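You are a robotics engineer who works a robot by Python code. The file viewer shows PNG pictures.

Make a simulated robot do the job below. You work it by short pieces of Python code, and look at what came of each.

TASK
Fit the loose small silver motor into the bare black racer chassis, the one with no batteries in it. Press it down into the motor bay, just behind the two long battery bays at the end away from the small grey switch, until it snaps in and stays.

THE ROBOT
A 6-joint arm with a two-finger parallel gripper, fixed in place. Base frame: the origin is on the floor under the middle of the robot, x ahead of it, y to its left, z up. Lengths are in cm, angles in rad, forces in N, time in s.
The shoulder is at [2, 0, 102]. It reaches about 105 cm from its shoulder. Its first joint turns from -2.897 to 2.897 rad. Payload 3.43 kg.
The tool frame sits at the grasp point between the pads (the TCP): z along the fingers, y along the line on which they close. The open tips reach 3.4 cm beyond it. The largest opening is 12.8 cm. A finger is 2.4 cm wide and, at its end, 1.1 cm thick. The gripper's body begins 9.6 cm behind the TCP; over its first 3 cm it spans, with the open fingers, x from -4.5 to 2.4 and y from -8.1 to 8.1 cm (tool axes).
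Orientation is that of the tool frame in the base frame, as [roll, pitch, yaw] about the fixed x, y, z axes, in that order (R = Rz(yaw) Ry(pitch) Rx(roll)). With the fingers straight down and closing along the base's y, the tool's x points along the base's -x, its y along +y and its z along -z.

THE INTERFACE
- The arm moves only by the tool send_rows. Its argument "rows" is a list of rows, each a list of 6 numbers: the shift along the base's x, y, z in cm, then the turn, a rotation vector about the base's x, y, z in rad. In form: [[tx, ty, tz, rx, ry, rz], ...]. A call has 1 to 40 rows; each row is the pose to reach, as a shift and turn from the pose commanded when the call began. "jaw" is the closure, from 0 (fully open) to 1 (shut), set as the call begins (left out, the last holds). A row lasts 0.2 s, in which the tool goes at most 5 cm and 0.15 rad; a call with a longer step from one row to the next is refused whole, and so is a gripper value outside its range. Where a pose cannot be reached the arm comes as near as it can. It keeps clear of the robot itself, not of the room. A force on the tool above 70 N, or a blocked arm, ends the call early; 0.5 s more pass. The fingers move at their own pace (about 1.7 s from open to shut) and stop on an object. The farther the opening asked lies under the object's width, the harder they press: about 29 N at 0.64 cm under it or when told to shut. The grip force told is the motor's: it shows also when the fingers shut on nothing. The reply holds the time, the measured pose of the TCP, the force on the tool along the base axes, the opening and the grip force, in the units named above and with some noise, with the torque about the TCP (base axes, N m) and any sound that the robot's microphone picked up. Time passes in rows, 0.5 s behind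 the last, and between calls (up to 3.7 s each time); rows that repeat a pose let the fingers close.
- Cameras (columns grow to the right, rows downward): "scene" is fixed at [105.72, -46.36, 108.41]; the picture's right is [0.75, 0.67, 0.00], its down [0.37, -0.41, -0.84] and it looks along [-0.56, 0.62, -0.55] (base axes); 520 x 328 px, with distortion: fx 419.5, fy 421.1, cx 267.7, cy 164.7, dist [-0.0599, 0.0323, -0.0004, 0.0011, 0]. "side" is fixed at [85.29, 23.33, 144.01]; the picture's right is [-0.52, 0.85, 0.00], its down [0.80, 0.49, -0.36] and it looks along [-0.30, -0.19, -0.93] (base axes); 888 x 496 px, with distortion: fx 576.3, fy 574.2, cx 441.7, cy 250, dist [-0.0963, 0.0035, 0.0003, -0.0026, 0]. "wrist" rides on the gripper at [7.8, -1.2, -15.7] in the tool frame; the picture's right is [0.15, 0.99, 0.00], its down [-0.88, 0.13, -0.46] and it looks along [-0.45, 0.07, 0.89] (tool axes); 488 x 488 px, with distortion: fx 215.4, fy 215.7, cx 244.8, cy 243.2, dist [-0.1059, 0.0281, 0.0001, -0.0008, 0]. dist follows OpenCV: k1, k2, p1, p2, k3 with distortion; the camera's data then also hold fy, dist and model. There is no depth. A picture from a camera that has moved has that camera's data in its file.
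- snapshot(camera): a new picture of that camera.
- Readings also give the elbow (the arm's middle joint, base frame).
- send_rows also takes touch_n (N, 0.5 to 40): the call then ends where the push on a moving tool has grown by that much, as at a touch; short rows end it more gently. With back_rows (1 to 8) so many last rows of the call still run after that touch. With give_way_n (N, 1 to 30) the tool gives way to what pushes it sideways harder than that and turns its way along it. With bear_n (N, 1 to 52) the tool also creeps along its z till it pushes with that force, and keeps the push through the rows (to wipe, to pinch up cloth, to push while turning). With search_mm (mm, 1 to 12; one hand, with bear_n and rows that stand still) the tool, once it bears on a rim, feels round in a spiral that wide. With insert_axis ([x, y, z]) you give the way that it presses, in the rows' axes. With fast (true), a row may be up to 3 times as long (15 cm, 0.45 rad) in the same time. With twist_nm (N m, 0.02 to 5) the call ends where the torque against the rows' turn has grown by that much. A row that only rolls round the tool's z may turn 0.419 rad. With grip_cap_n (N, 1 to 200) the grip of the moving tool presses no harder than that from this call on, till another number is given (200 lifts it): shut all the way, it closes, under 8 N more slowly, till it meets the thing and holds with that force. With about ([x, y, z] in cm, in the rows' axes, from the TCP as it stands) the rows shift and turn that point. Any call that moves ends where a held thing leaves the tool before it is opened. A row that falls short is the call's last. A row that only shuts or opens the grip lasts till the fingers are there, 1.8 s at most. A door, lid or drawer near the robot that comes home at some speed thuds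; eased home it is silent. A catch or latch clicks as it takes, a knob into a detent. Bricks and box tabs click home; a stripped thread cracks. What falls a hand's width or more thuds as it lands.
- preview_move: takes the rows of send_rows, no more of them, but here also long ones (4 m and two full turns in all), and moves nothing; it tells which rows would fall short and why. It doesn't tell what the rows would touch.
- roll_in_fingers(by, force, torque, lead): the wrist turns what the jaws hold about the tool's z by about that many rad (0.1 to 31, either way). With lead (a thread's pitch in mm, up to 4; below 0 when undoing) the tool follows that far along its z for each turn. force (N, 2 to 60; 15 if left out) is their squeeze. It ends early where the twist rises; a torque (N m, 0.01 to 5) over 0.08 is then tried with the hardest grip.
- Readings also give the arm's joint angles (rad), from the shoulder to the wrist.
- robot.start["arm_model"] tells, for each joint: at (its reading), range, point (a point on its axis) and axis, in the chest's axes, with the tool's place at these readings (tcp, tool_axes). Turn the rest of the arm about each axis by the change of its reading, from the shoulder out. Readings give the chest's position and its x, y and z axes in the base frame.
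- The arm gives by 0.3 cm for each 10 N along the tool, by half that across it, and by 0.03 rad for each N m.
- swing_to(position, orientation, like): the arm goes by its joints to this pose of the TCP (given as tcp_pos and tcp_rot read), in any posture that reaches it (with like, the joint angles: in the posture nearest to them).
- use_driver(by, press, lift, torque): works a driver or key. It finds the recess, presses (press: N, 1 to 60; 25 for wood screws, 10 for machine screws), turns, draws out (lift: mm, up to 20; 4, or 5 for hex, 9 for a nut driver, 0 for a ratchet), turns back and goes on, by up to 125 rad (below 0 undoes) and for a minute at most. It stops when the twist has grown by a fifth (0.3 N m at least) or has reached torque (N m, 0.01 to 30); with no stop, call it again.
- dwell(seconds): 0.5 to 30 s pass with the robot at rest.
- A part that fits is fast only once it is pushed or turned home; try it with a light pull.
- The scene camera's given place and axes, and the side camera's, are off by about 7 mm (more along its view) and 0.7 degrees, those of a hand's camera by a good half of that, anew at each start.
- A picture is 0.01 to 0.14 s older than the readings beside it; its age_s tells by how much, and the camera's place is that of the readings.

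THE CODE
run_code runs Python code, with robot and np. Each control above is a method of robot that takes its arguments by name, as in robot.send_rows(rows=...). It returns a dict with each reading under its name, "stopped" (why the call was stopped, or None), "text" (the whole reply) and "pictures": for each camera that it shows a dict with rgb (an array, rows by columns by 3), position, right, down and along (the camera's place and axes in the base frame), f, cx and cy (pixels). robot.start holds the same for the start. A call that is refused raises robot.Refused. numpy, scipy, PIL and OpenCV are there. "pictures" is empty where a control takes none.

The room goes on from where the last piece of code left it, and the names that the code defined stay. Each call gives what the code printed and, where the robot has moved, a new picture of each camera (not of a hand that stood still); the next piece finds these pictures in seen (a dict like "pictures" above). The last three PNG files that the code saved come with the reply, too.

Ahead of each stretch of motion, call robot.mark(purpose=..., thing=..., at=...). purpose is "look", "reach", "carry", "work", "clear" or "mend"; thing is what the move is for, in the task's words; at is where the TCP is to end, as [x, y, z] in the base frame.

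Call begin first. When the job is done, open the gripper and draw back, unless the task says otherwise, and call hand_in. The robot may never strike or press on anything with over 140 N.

Request:
begin()

```text
The code runs in /workdir/runs/start0.
time: 0.0
tcp_pos: [48.74, -16.38, 80.2]
tcp_rot: [-3.141, -0.001, 3.141]
contact_force: [0.1, -0.8, -0.3]
ft_torque: [0.0, 0.02, 0.02]
gripper_width: 12.79
grip_force: 0.0
joint angles: [0.335, 0.49, 0.0, 2.012, 0.0, 0.639, -0.335]
elbow: [22.97, -7.08, 135.24]
chest position: [-0.01, -0.03, 101.96]
chest axes: [[1.0, 0.0, -0.0004], [0.0, 1.0, 0.0], [0.0004, 0.0, 1.0]]
at 0 s; pictures: scene, wrist, side
```

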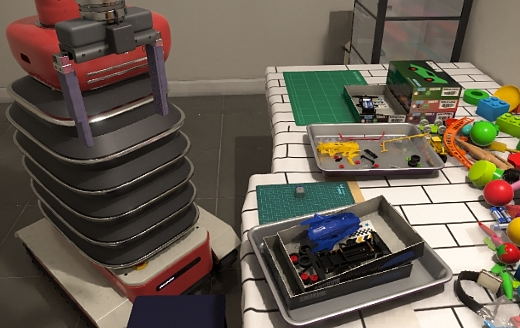

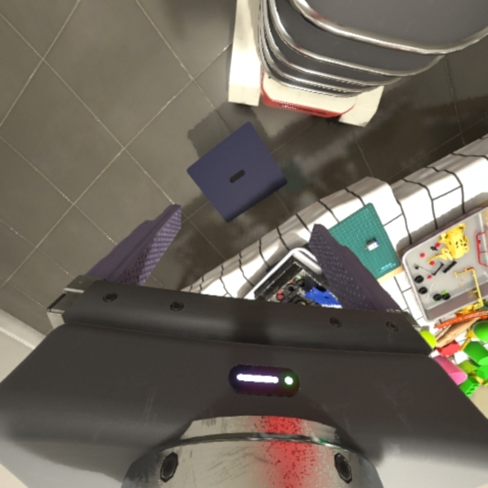

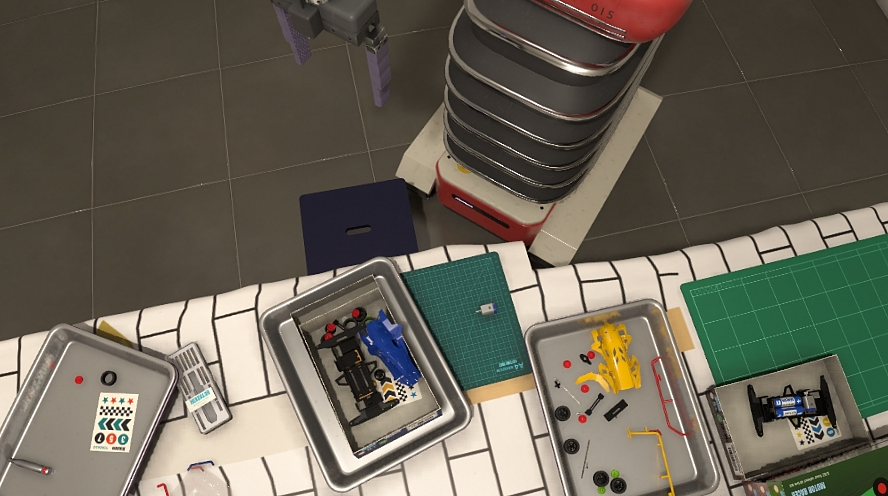

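```python
from PIL import Image
import cv2
P=robot.start['pictures']
print(robot.start.keys())
for k,v in P.items():
    print(k,{a:b for a,b in v.items() if a!='rgb'})
print(robot.start['arm_model'])
def crop(p,box,s,name):
    im=Image.fromarray(p['rgb']).crop(box)
    im=im.resize((im.width*s,im.height*s),Image.BICUBIC); im.save(name)
crop(P['side'],(280,260,460,470),5,'a.png')
crop(P['side'],(460,285,520,335),16,'b.png')
crop(P['scene'],(240,170,450,320),5,'c.png')
```

```text
dict_keys(['stopped', 'text', 'time', 'tcp_pos', 'tcp_rot', 'contact_force', 'ft_torque', 'gripper_width', 'grip_force', 'joint angles', 'elbow', 'chest position', 'chest axes', 'pictures', 'arm_model'])
scene {'position': array([105.72, -46.36, 108.41]), 'right': array([0.7452, 0.6669, 0.    ]), 'down': array([ 0.3656, -0.4085, -0.8363]), 'along': array([-0.5577,  0.6232, -0.5482]), 'f': 419.5, 'cx': 267.7, 'cy': 164.7, 'fy': 421.1, 'dist': array([-0.0599,  0.0323, -0.0004,  0.0011,  0.    ]), 'model': 'radial', 'age_s': 0.058}
wrist {'position': array([ 40.93, -17.51,  95.77]), 'right': array([-1.463e-01,  9.892e-01,  8.000e-04]), 'down': array([0.8805, 0.1298, 0.456 ]), 'along': array([ 0.451 ,  0.0674, -0.89  ]), 'f': 215.4, 'cx': 244.8, 'cy': 243.2, 'fy': 215.7, 'dist': array([-1.059e-01,  2.810e-02,  1.000e-04, -8.000e-04,  0.000e+00]), 'model': 'radial', 'age_s': 0.037}
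side {'position': array([ 85.29,  23.33, 144.01]), 'right': array([-0.5231,  0.8523,  0.    ]), 'down': array([ 0.796 ,  0.4885, -0.3574]), 'along': array([-0.3046, -0.187 , -0.9339]), 'f': 576.3, 'cx': 441.7, 'cy': 250.0, 'fy': 574.2, 'dist': array([-0.0963,  0.0035,  0.0003, -0.0026,  0.    ]), 'model': 'radial', 'age_s': 0.115}
{'at': [0.33563, 0.48991, 0.0, 2.01219, -0.00017, 0.63949, -0.33563], 'range': [[-2.86234, 2.86234], [-1.46608, 2.05949], [0.0, 0.0], [0.03491, 2.56563], [-2.86234, 2.86234], [-2.00713, 2.00713], [-3.00197, 3.00197]], 'point': [[1.97, 0.0, -17.35], [1.96, 0.0, 0.15], [7.27, -1.85, 10.7], [22.99, -7.34, 33.43], [33.27, -10.92, 25.51], [48.66, -16.29, 3.6], [48.66, -16.29, -3.4]], 'axis': [[0.0004, 0.0, -1.0], [0.3293, 0.9442, 0.0001], [0.0, 0.0, 0.0], [0.3293, 0.9442, 0.0001], [0.5637, -0.1965, -0.8022], [0.3292, 0.9442, 0.0], [0.0003, -0.0001, -1.0]], 'slides': [False, False, False, False, False, False, False], 'tcp': [48.67, -16.29, -21.5], 'tool_axes': [[-1.0, -0.0001, -0.0003], [-0.0001, 1.0, -0.0001], [0.0003, -0.0001, -1.0]]}
at 0 s; pictures: a.png, b.png, c.png
```

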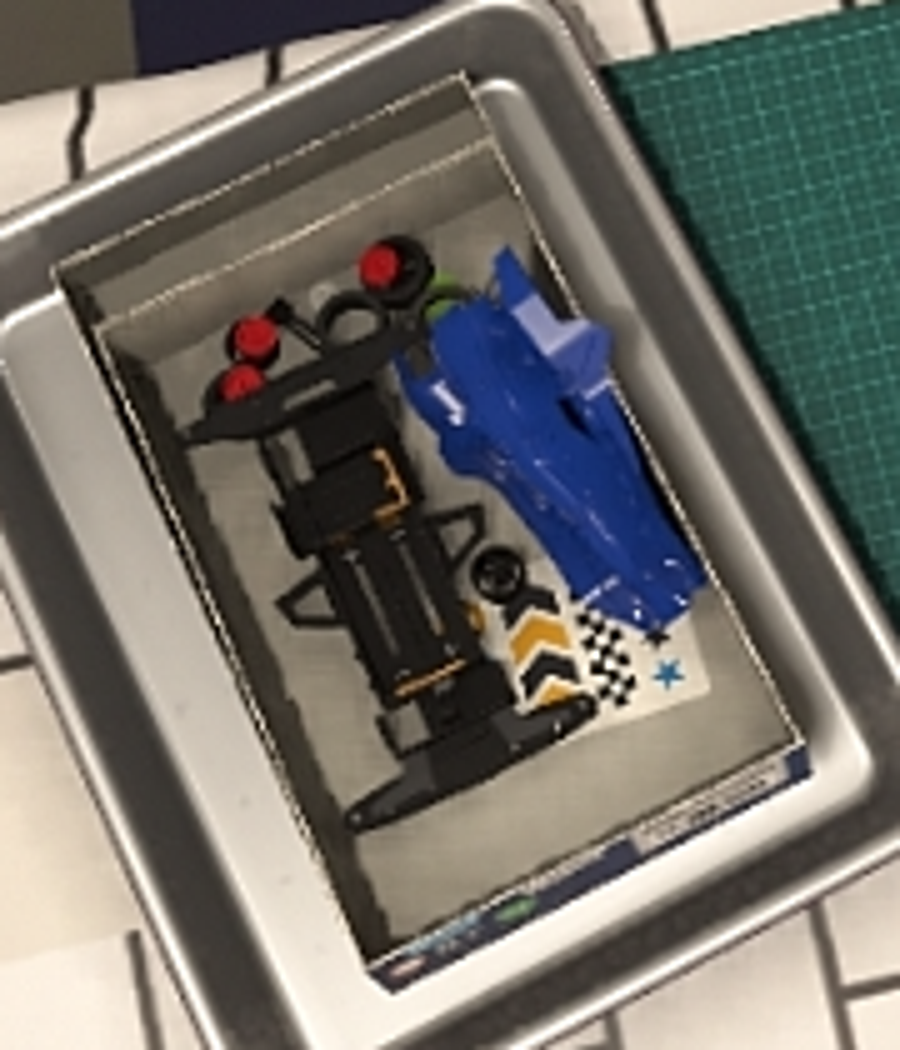

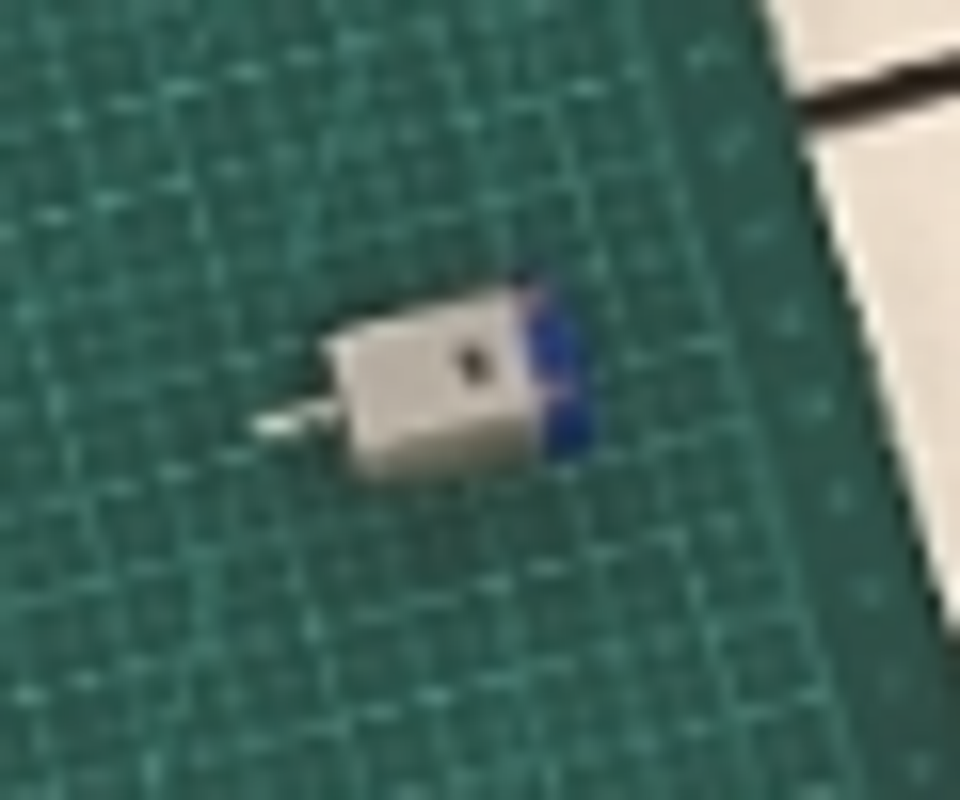

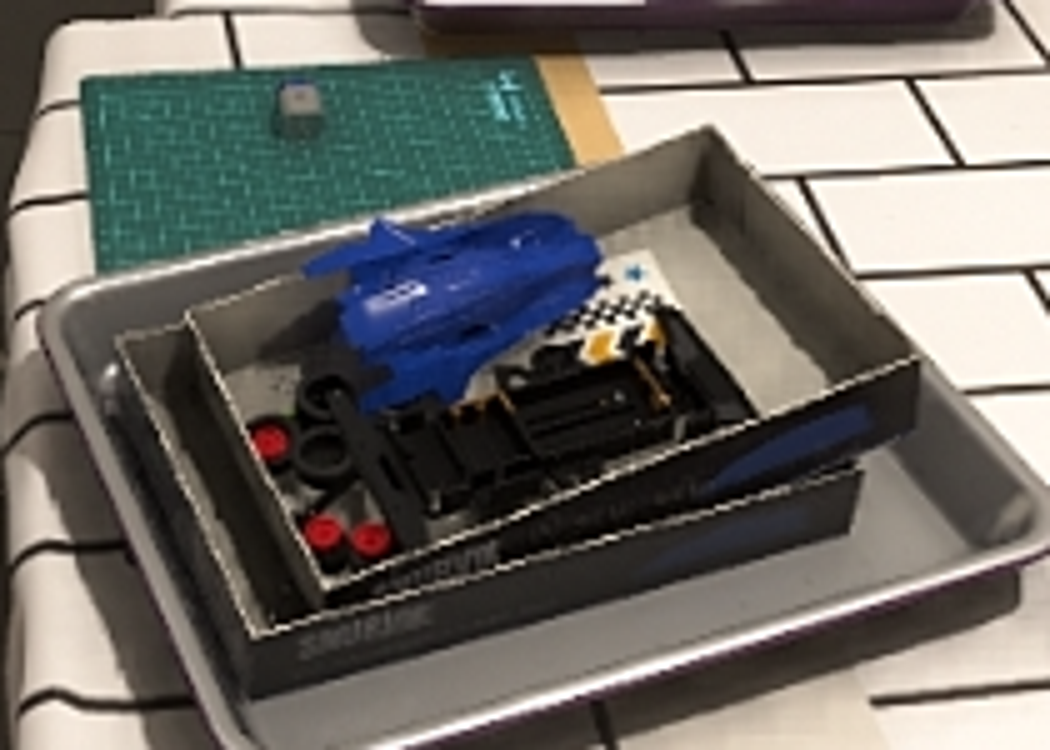

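```python
def avg(cam,n=8):
    ps=[]
    for i in range(n):
        r=robot.snapshot(camera=cam)
        ps.append(r['pictures'][cam])
    p=dict(ps[-1]); p['rgb']=np.clip(np.mean([q['rgb'].astype(float) for q in ps],0),0,255).round().astype(np.uint8)
    for k in ('position','right','down','along'):
        p[k]=np.mean([q[k] for q in ps],0)
    return p
def K(p): return np.array([[p['f'],0,p['cx']],[0,p['fy'],p['cy']],[0,0,1.]])
def Rc(p): return np.array([p['right'],p['down'],p['along']])
def ray(p,uv):
    n=cv2.undistortPointsIter(np.array([[uv]],float),K(p),np.array(p['dist']),None,None,(3,100,1e-10))[0,0]
    d=Rc(p).T@np.array([n[0],n[1],1.]); return np.array(p['position'],float),d/np.linalg.norm(d)
def proj(p,X):
    X=np.atleast_2d(np.array(X,float)); c=(X-p['position'])@Rc(p).T
    return cv2.projectPoints(c,np.zeros(3),np.zeros(3),K(p),np.array(p['dist']))[0][:,0]
def tri(*obs):
    A=np.zeros((3,3));b=np.zeros(3)
    rs=[ray(p,uv) for p,uv in obs]
    for o,d in rs:
        M=np.eye(3)-np.outer(d,d);A+=M;b+=M@o
    X=np.linalg.solve(A,b)
    return X.round(2),[round(float(np.linalg.norm(np.cross(X-o,d))),2) for o,d in rs]
def atz(p,uv,z):
    o,d=ray(p,uv); return o+d*(z-o[2])/d[2]
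def crop(p,box,s,name,g=1.0):
    a=(255*(p['rgb']/255.)**g).astype(np.uint8)
    im=Image.fromarray(a).crop(box)
    im=im.resize((im.width*s,im.height*s),Image.BICUBIC); im.save(name); return im
def uc(box,s,xy): return (box[0]+xy[0]/s-0.5,box[1]+xy[1]/s-0.5)
S0=avg('side');C0=avg('scene')
A=lambda xy:uc((280,260),5,xy); C=lambda xy:uc((240,170),5,xy)
print('motor hole',tri((S0,uc((460,285),16,(470,365))),(C0,C((299,97)))))
for n,a,c in [('box nl',(97,332),(325,595)),('box nr',(493,141),(187,316)),('box fr',(803,742),(709,127)),('box fl',(366,968),(920,360)),('lid nl',(53,271),(254,636)),('lid nr',(463,72),(118,339)),('star',(667,674),(635,273)),('red',(378,265),(269,440)),('red2',(255,338),(322,531)),('red3',(240,385),(370,537))]:
    print(n,tri((S0,A(a)),(C0,C(c))))
crop(S0,(310,310,410,435),9,'a.png',0.6)
crop(C0,(295,225,400,290),10,'c.png',0.6)
crop(S0,(735,365,845,445),9,'b.png',0.6)
```

```text
motor hole (array([59.31, 16.69, 50.59]), [0.17, 0.17])
box nl (array([79.05, -7.53, 53.34]), [0.09, 0.09])
box nr (array([66.85, -0.26, 53.31]), [0.01, 0.01])
box fr (array([78.22, 18.76, 57.31]), [0.12, 0.12])
box fl (array([90.38, 11.52, 57.47]), [0.0, 0.0])
lid nl (array([ 78.14, -10.12,  52.9 ]), [0.09, 0.09])
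lid nr (array([65.3 , -2.58, 52.78]), [0.04, 0.04])
star (array([78.35, 13.85, 52.9 ]), [0.08, 0.08])
red (array([72.06, -1.64, 51.25]), [0.03, 0.03])
red2 (array([76.22, -3.73, 51.13]), [0.0, 0.0])
red3 (array([77.83, -3.12, 51.51]), [0.03, 0.03])
at 0 s; pictures: a.png, c.png, b.png
```

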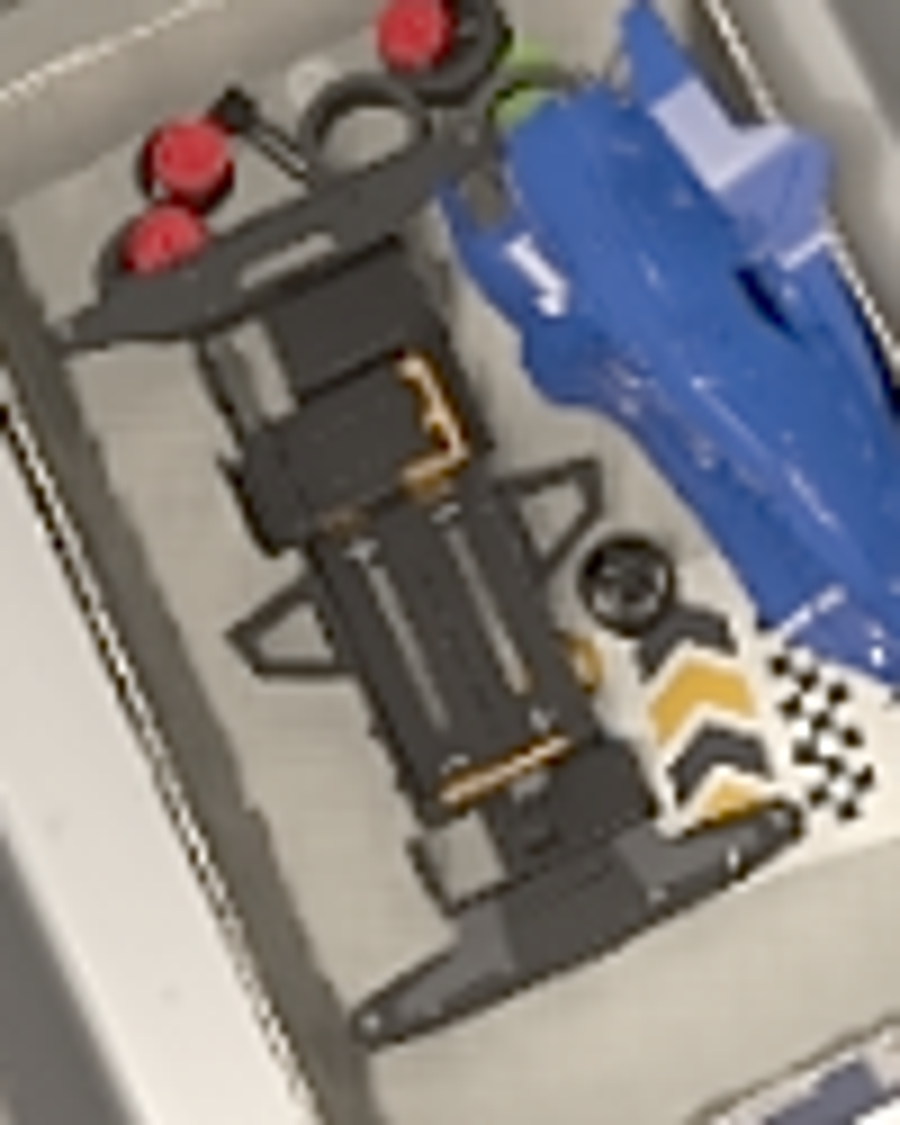

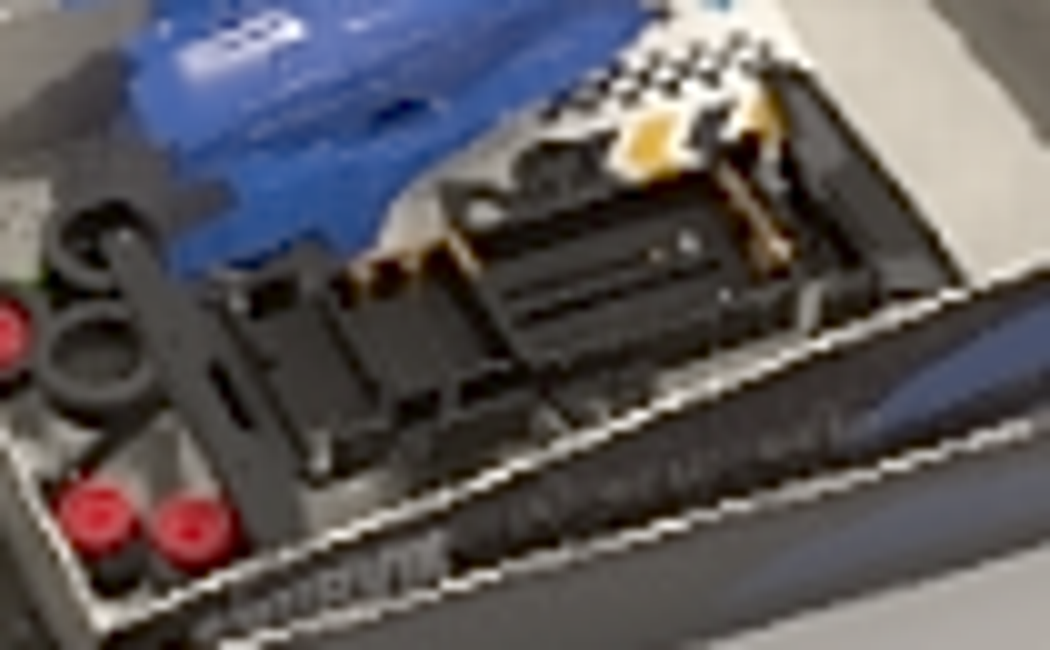

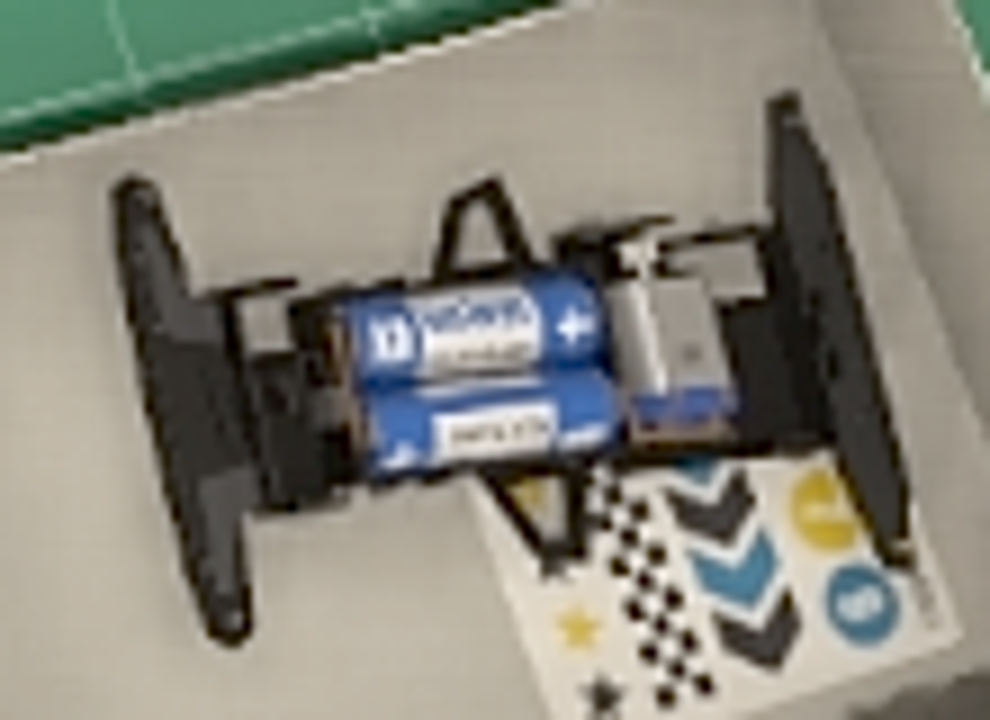

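```python
W0=avg('wrist')
crop(S0,(260,0,410,115),7,'a.png',0.6)
crop(C0,(40,0,190,160),6,'c.png',0.6)
crop(W0,(40,180,420,340),3,'b.png',0.7)
print(W0['position'],W0['right'],W0['down'],W0['along'])
r=robot.snapshot(camera='wrist');print(r['text'])
```

```text
[ 40.93 -17.51  95.77] [-1.463e-01  9.892e-01  8.000e-04] [0.8805 0.1298 0.456 ] [ 0.451   0.0674 -0.89  ]
taken
at 0 s; pictures: a.png, c.png, b.png
```

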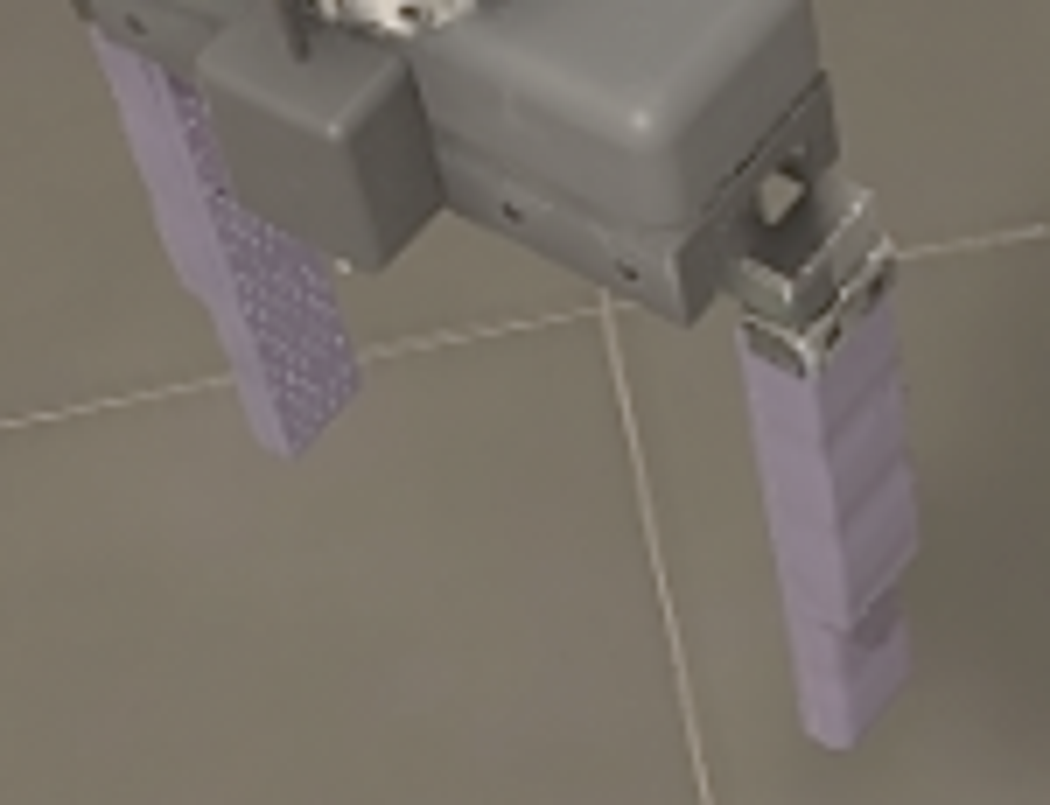

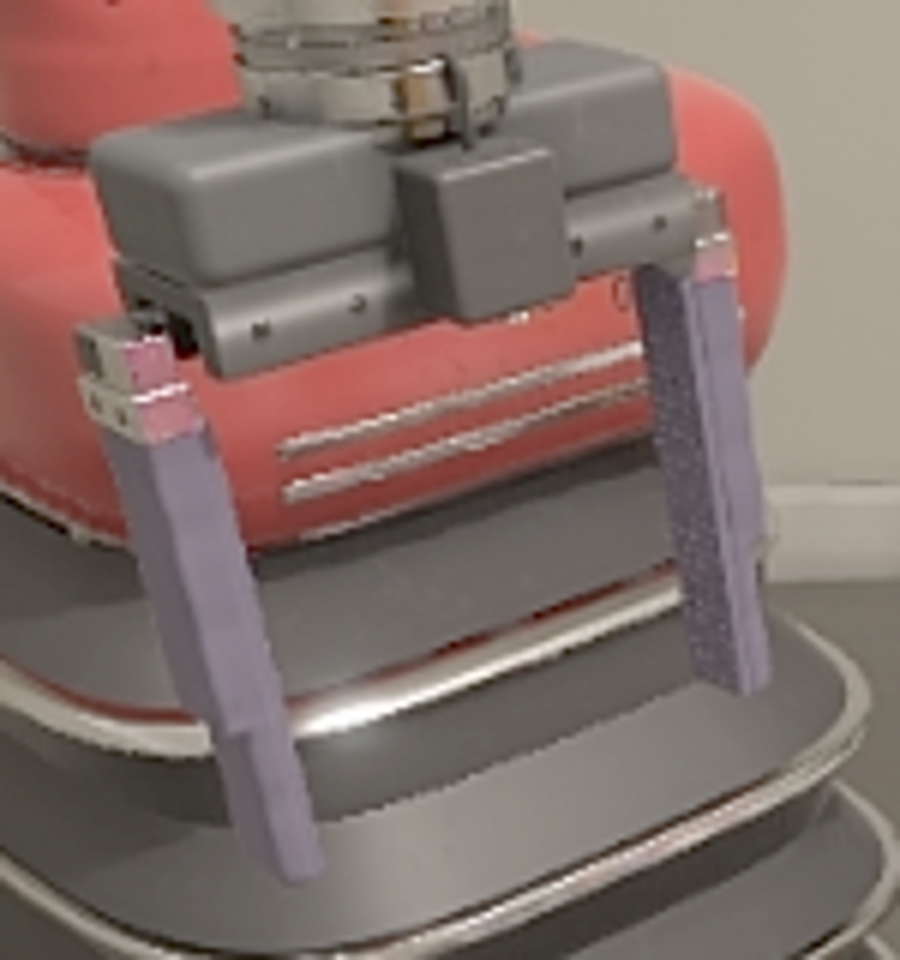

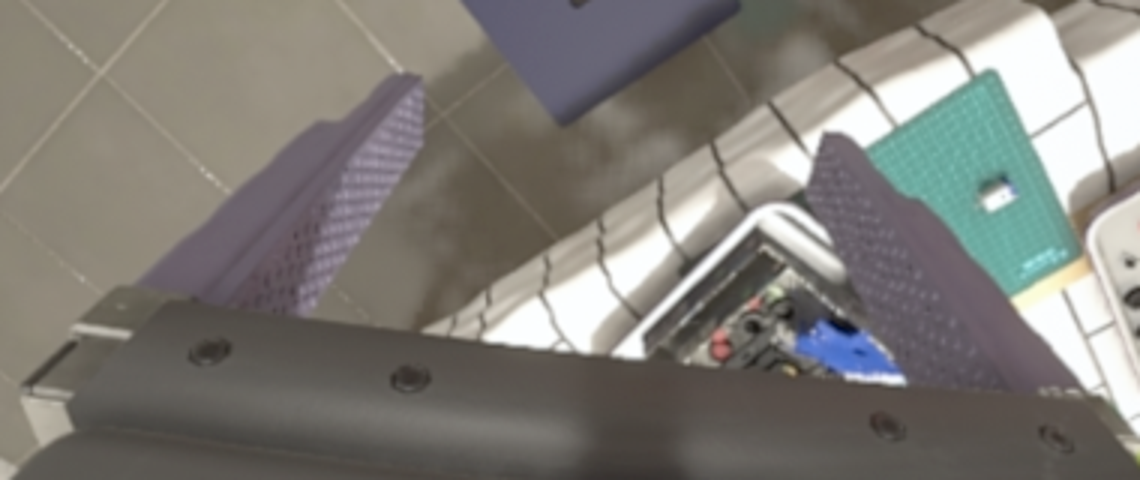

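```python
from scipy.spatial.transform import Rotation as Rot
from PIL import ImageDraw
def Rt(rpy): return Rot.from_euler('xyz',rpy).as_matrix()
def fing(pos,R,w):
    L=[]
    for s in (-1,1):
        c=[(1.2,s*w/2,3.4),(-1.2,s*w/2,3.4),(-1.2,s*(w/2+1.1),3.4),(1.2,s*(w/2+1.1),3.4)]
        for i in range(4):
            L.append((c[i],c[(i+1)%4])); L.append((c[i],(c[i][0],c[i][1],0)))
    return [(pos+R@np.array(a),pos+R@np.array(b)) for a,b in L]
def over(p,box,s,name,lines=(),pts=(),g=0.7,col=(255,255,0)):
    im=crop(p,box,s,name,g); d=ImageDraw.Draw(im)
    f=lambda X:tuple((proj(p,X)[0]+0.5-np.array(box[:2]))*s)
    for a,b in lines: d.line([f(a),f(b)],fill=col,width=1)
    for X in pts:
        u,v=f(X); d.ellipse([u-3,v-3,u+3,v+3],outline=(255,0,0))
    im.save(name)
st=robot.start
L=fing(np.array(st['tcp_pos']),Rt(st['tcp_rot']),12.79)
over(S0,(260,0,410,115),7,'a.png',L)
over(C0,(40,60,190,160),7,'c.png',L)
over(W0,(150,190,350,270),6,'b.png',L)
A2=lambda xy:uc((310,310),9,xy); C2=lambda xy:uc((295,225),10,xy)
for n,a,c in [('cu corner',(462,452),(452,238)),('cu rear',(410,362),(352,275)),('front cu r',(565,745),(722,170)),('front cu l',(445,798),(785,250)),('slot',(287,260),(232,392))]:
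    print(n,tri((S0,A2(a)),(C0,C2(c))))
Wc=lambda xy:uc((40,180),3,xy)
print(tri((S0,uc((460,285),16,(470,365))),(C0,C((299,97))),(W0,Wc((997,192)))))
print(tri((S0,A((378,265))),(C0,C((269,440))),(W0,Wc((755,304)))))
```

```text
cu corner (array([78.28,  4.09, 53.47]), [0.05, 0.05])
cu rear (array([77.36,  2.33, 53.21]), [0.01, 0.01])
front cu r (array([81.44,  8.48, 53.97]), [0.09, 0.09])
front cu l (array([83.35,  7.29, 54.09]), [0.01, 0.01])
slot (array([76.96, -0.78, 52.37]), [0.03, 0.03])
(array([59.33, 16.68, 50.62]), [0.17, 0.18, 0.02])
(array([72.12, -1.39, 51.56]), [0.18, 0.38, 0.5])
at 0 s; pictures: a.png, c.png, b.png
```

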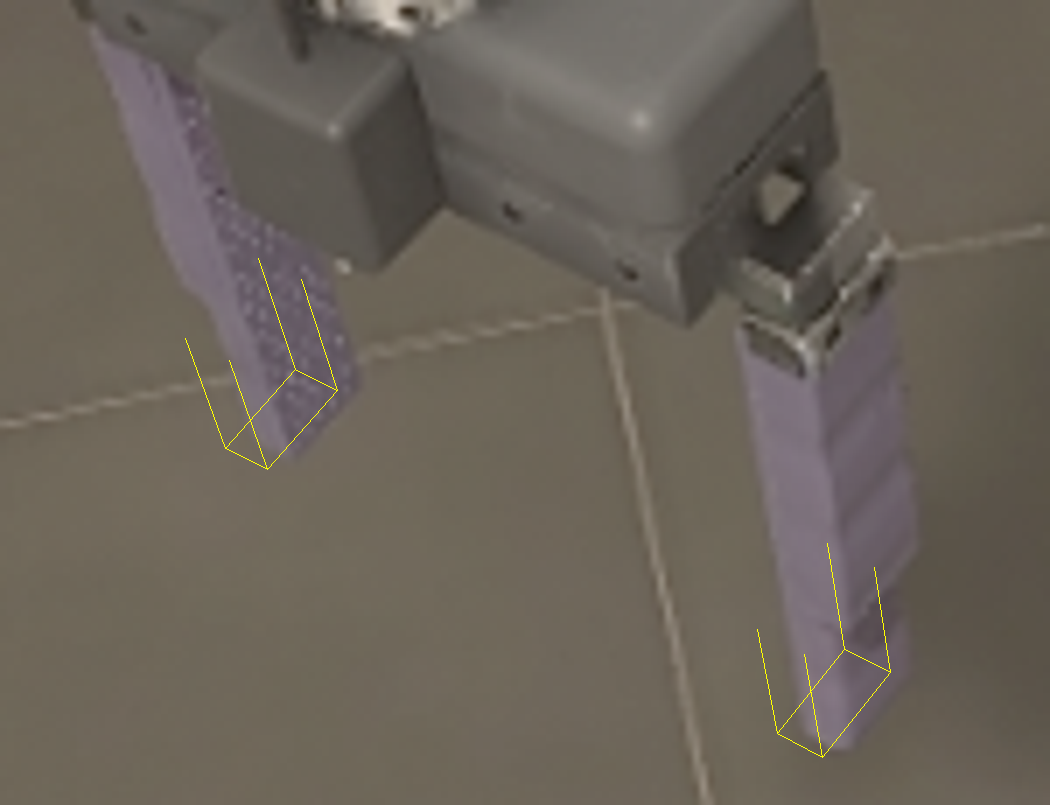

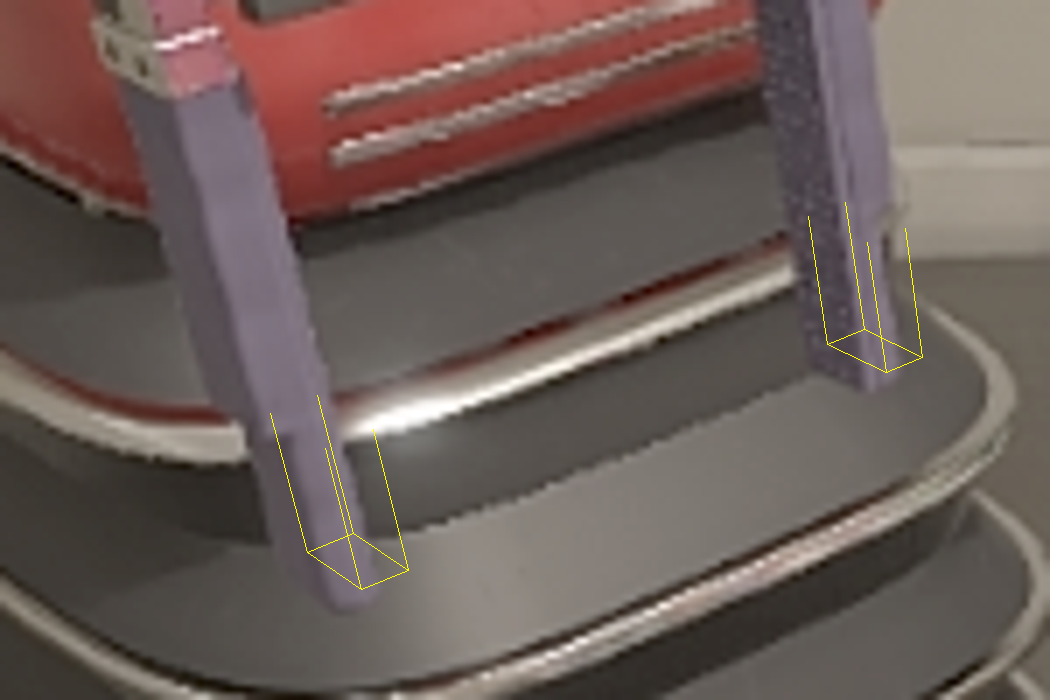

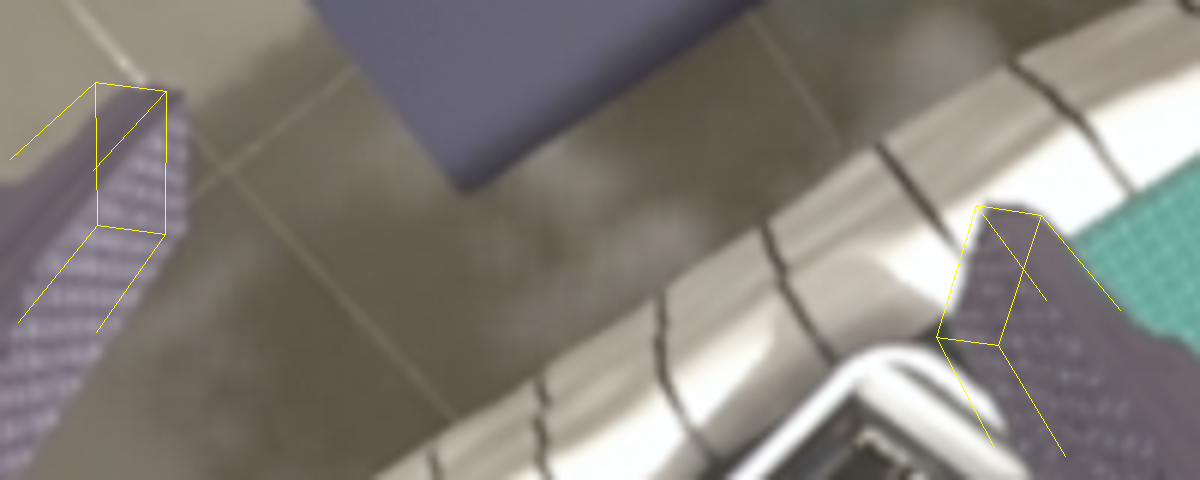

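```python
B=lambda xy:uc((460,285),16,xy)
for a,b in [((328,342),(515,290)),((345,393),(578,337)),((372,485),(545,450))]:
    a=atz(S0,B(a),50.6);b=atz(S0,B(b),50.6);d=b-a;print(a,b,np.degrees(np.arctan2(d[1],d[0])),np.linalg.norm(d))
def Rdown(xdeg):
    a=np.radians(xdeg);x=np.array([np.cos(a),np.sin(a),0]);z=np.array([0,0,-1.]);return np.array([x,np.cross(z,x),z]).T
cmd={'p':np.array(st['tcp_pos'],float),'R':Rdown(180)}
def plan(p,R,n,via=None):
    dp=np.array(p,float)-cmd['p'];rv=Rot.from_matrix(R@cmd['R'].T).as_rotvec()
    rows=[]
    for i in range(1,n+1):
        t=i/n;s=t*t*(3-2*t)
        q=dp*s if via is None else 2*s*(1-s)*(np.array(via)-cmd['p'])+s*s*dp
        rows.append([*map(float,q),*map(float,rv*s)])
    return rows
log=[]
def go(p,R,n,via=None,hold=0,**kw):
    rows=plan(p,R,n,via);rows+= [rows[-1]]*hold
    r=robot.send_rows(rows=rows,**kw)
    cmd['p']=np.array(p,float);cmd['R']=R
    log.append(r);print(r['text']);return r
print(robot.preview_move(rows=plan([59.4,16.6,61],Rdown(135),14))['text'])
```

```text
[60.04029677 15.36308945 50.6       ] [58.52534704 16.75570868 50.6       ] 137.40919128537197 2.057780598095933
[60.42546233 15.79398165 50.6       ] [58.62466217 17.57584604 50.6       ] 135.30282741635804 2.5333617798511825
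[61.13657506 16.53469169 50.6       ] [59.86799371 17.88888268 50.6       ] 133.1304783453734 1.8555678033676863
every row is in reach
at 0 s; pictures: scene, wrist, side
```

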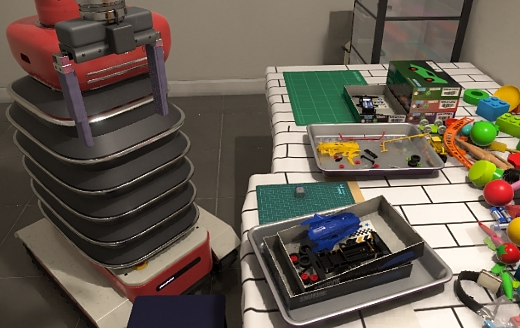

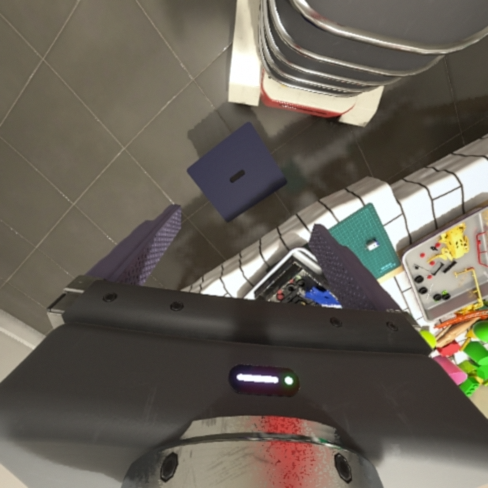

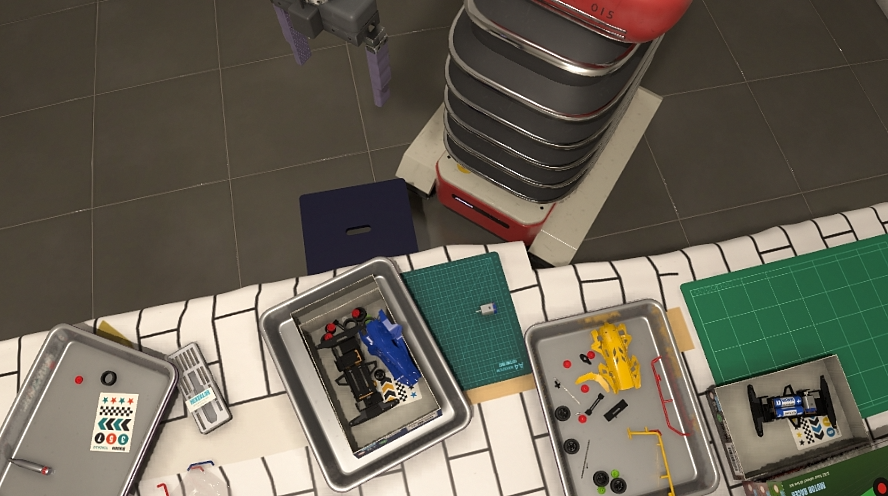

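```python
robot.mark(purpose="reach",thing="small silver motor",at=[59.4,16.6,53.0])
r=go([59.4,16.6,60],Rdown(135),16,via=[57,9,73],jaw=1-4.2/12.8)
r1=r
W1=avg('wrist');S1=avg('side');C1=avg('scene')
L=fing(np.array(r['tcp_pos']),Rt(r['tcp_rot']),r['gripper_width'])
over(W1,(195,160,305,260),9,'b.png',L)
over(C1,(260,120,340,210),10,'c.png',L)
over(S1,(400,230,560,390),6,'a.png',L)
```

```text
time: 4.3
tcp_pos: [59.24, 16.62, 60.12]
tcp_rot: [3.139, -0.001, 2.356]
contact_force: [-0.1, 0.3, 0.6]
ft_torque: [-0.02, 0.03, 0.03]
gripper_width: 4.18
grip_force: 0.1
joint angles: [-0.281, 1.045, 0.0, 1.588, 0.005, 0.508, 1.063]
elbow: [36.94, 10.06, 118.54]
joints allow a turn about the tool's z of: [1.92, -4.014]
chest position: [0.0, -0.03, 101.96]
chest axes: [[1.0, 0.0, -0.0005], [0.0, 1.0, 0.0], [0.0005, 0.0, 1.0]]
at 4 s; pictures: scene, wrist, side, b.png, c.png, a.png
```

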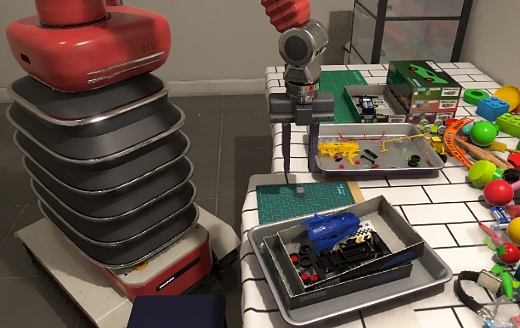

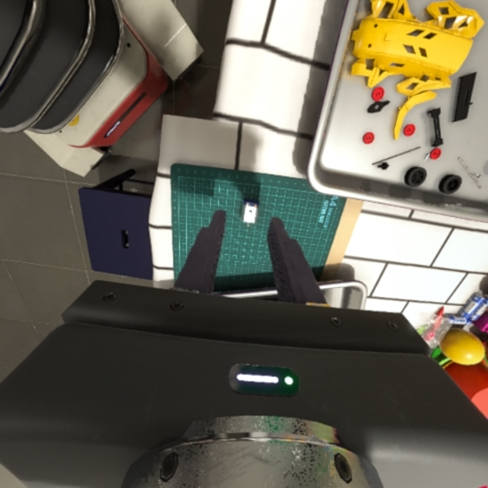

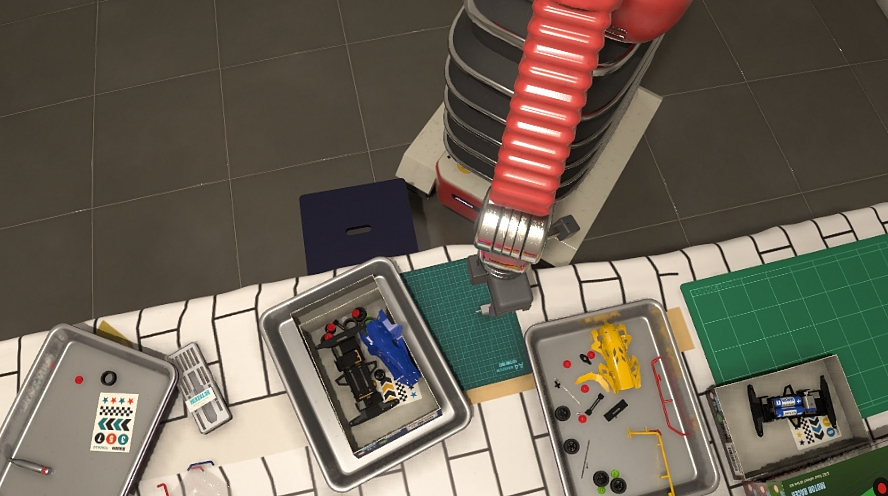

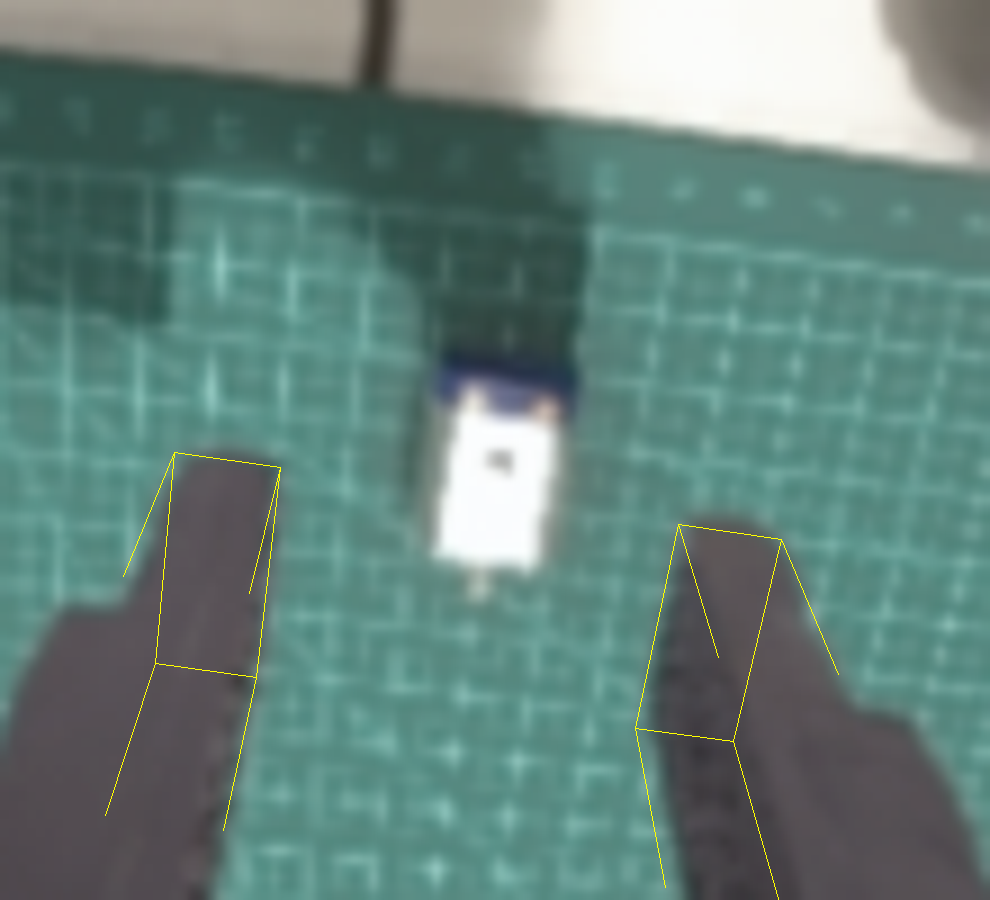

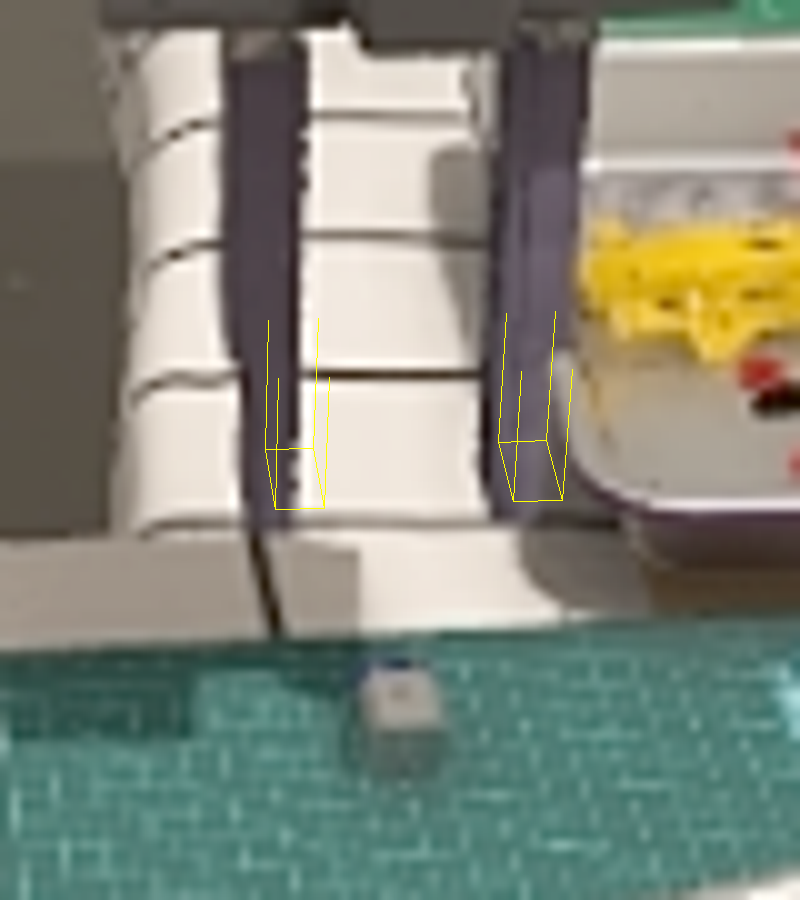

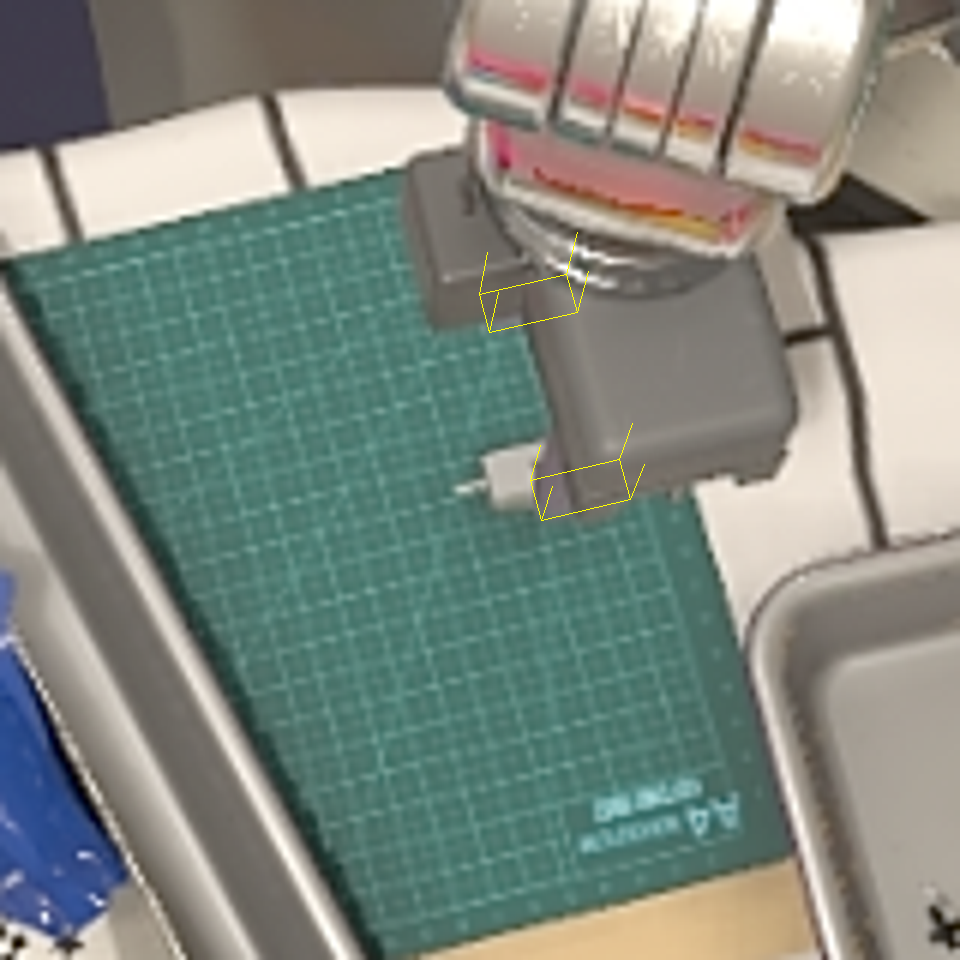

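```python
def rect(p,o,ex,ey,nx,ny,res):
    gx,gy=np.meshgrid(np.arange(nx)*res,np.arange(ny)*res)
    X=np.array(o)+gx[...,None]*np.array(ex)+gy[...,None]*np.array(ey)
    c=(X-p['position'])@Rc(p).T
    x=c[...,0]/c[...,2];y=c[...,1]/c[...,2];r2=x*x+y*y;k1,k2,p1,p2,k3=p['dist']
    g=1+k1*r2+k2*r2*r2
    u=p['f']*(x*g+2*p1*x*y+p2*(r2+2*x*x))+p['cx'];v=p['fy']*(y*g+p1*(r2+2*y*y)+2*p2*x*y)+p['cy']
    u[(c[...,2]<1)|(r2>3)]=-100
    return cv2.remap(p['rgb'],u.astype(np.float32),v.astype(np.float32),cv2.INTER_CUBIC)
o=(35,55,49.0);ex=(1,0,0);ey=(0,-1,0)
ims=[rect(p,o,ex,ey,550,750,0.1) for p in (S0,C0,W0,W1)]
Image.fromarray(np.hstack(ims[:2])).save('a.png');Image.fromarray(np.hstack(ims[2:])).save('b.png')
ims=[rect(p,(-40,60,0),ex,ey,450,600,0.3) for p in (S0,C0,W0,W1)]
Image.fromarray((255*(np.hstack(ims)/255.)**0.6).astype(np.uint8)).save('c.png')
```

```text
at 4 s; pictures: a.png, b.png, c.png
```

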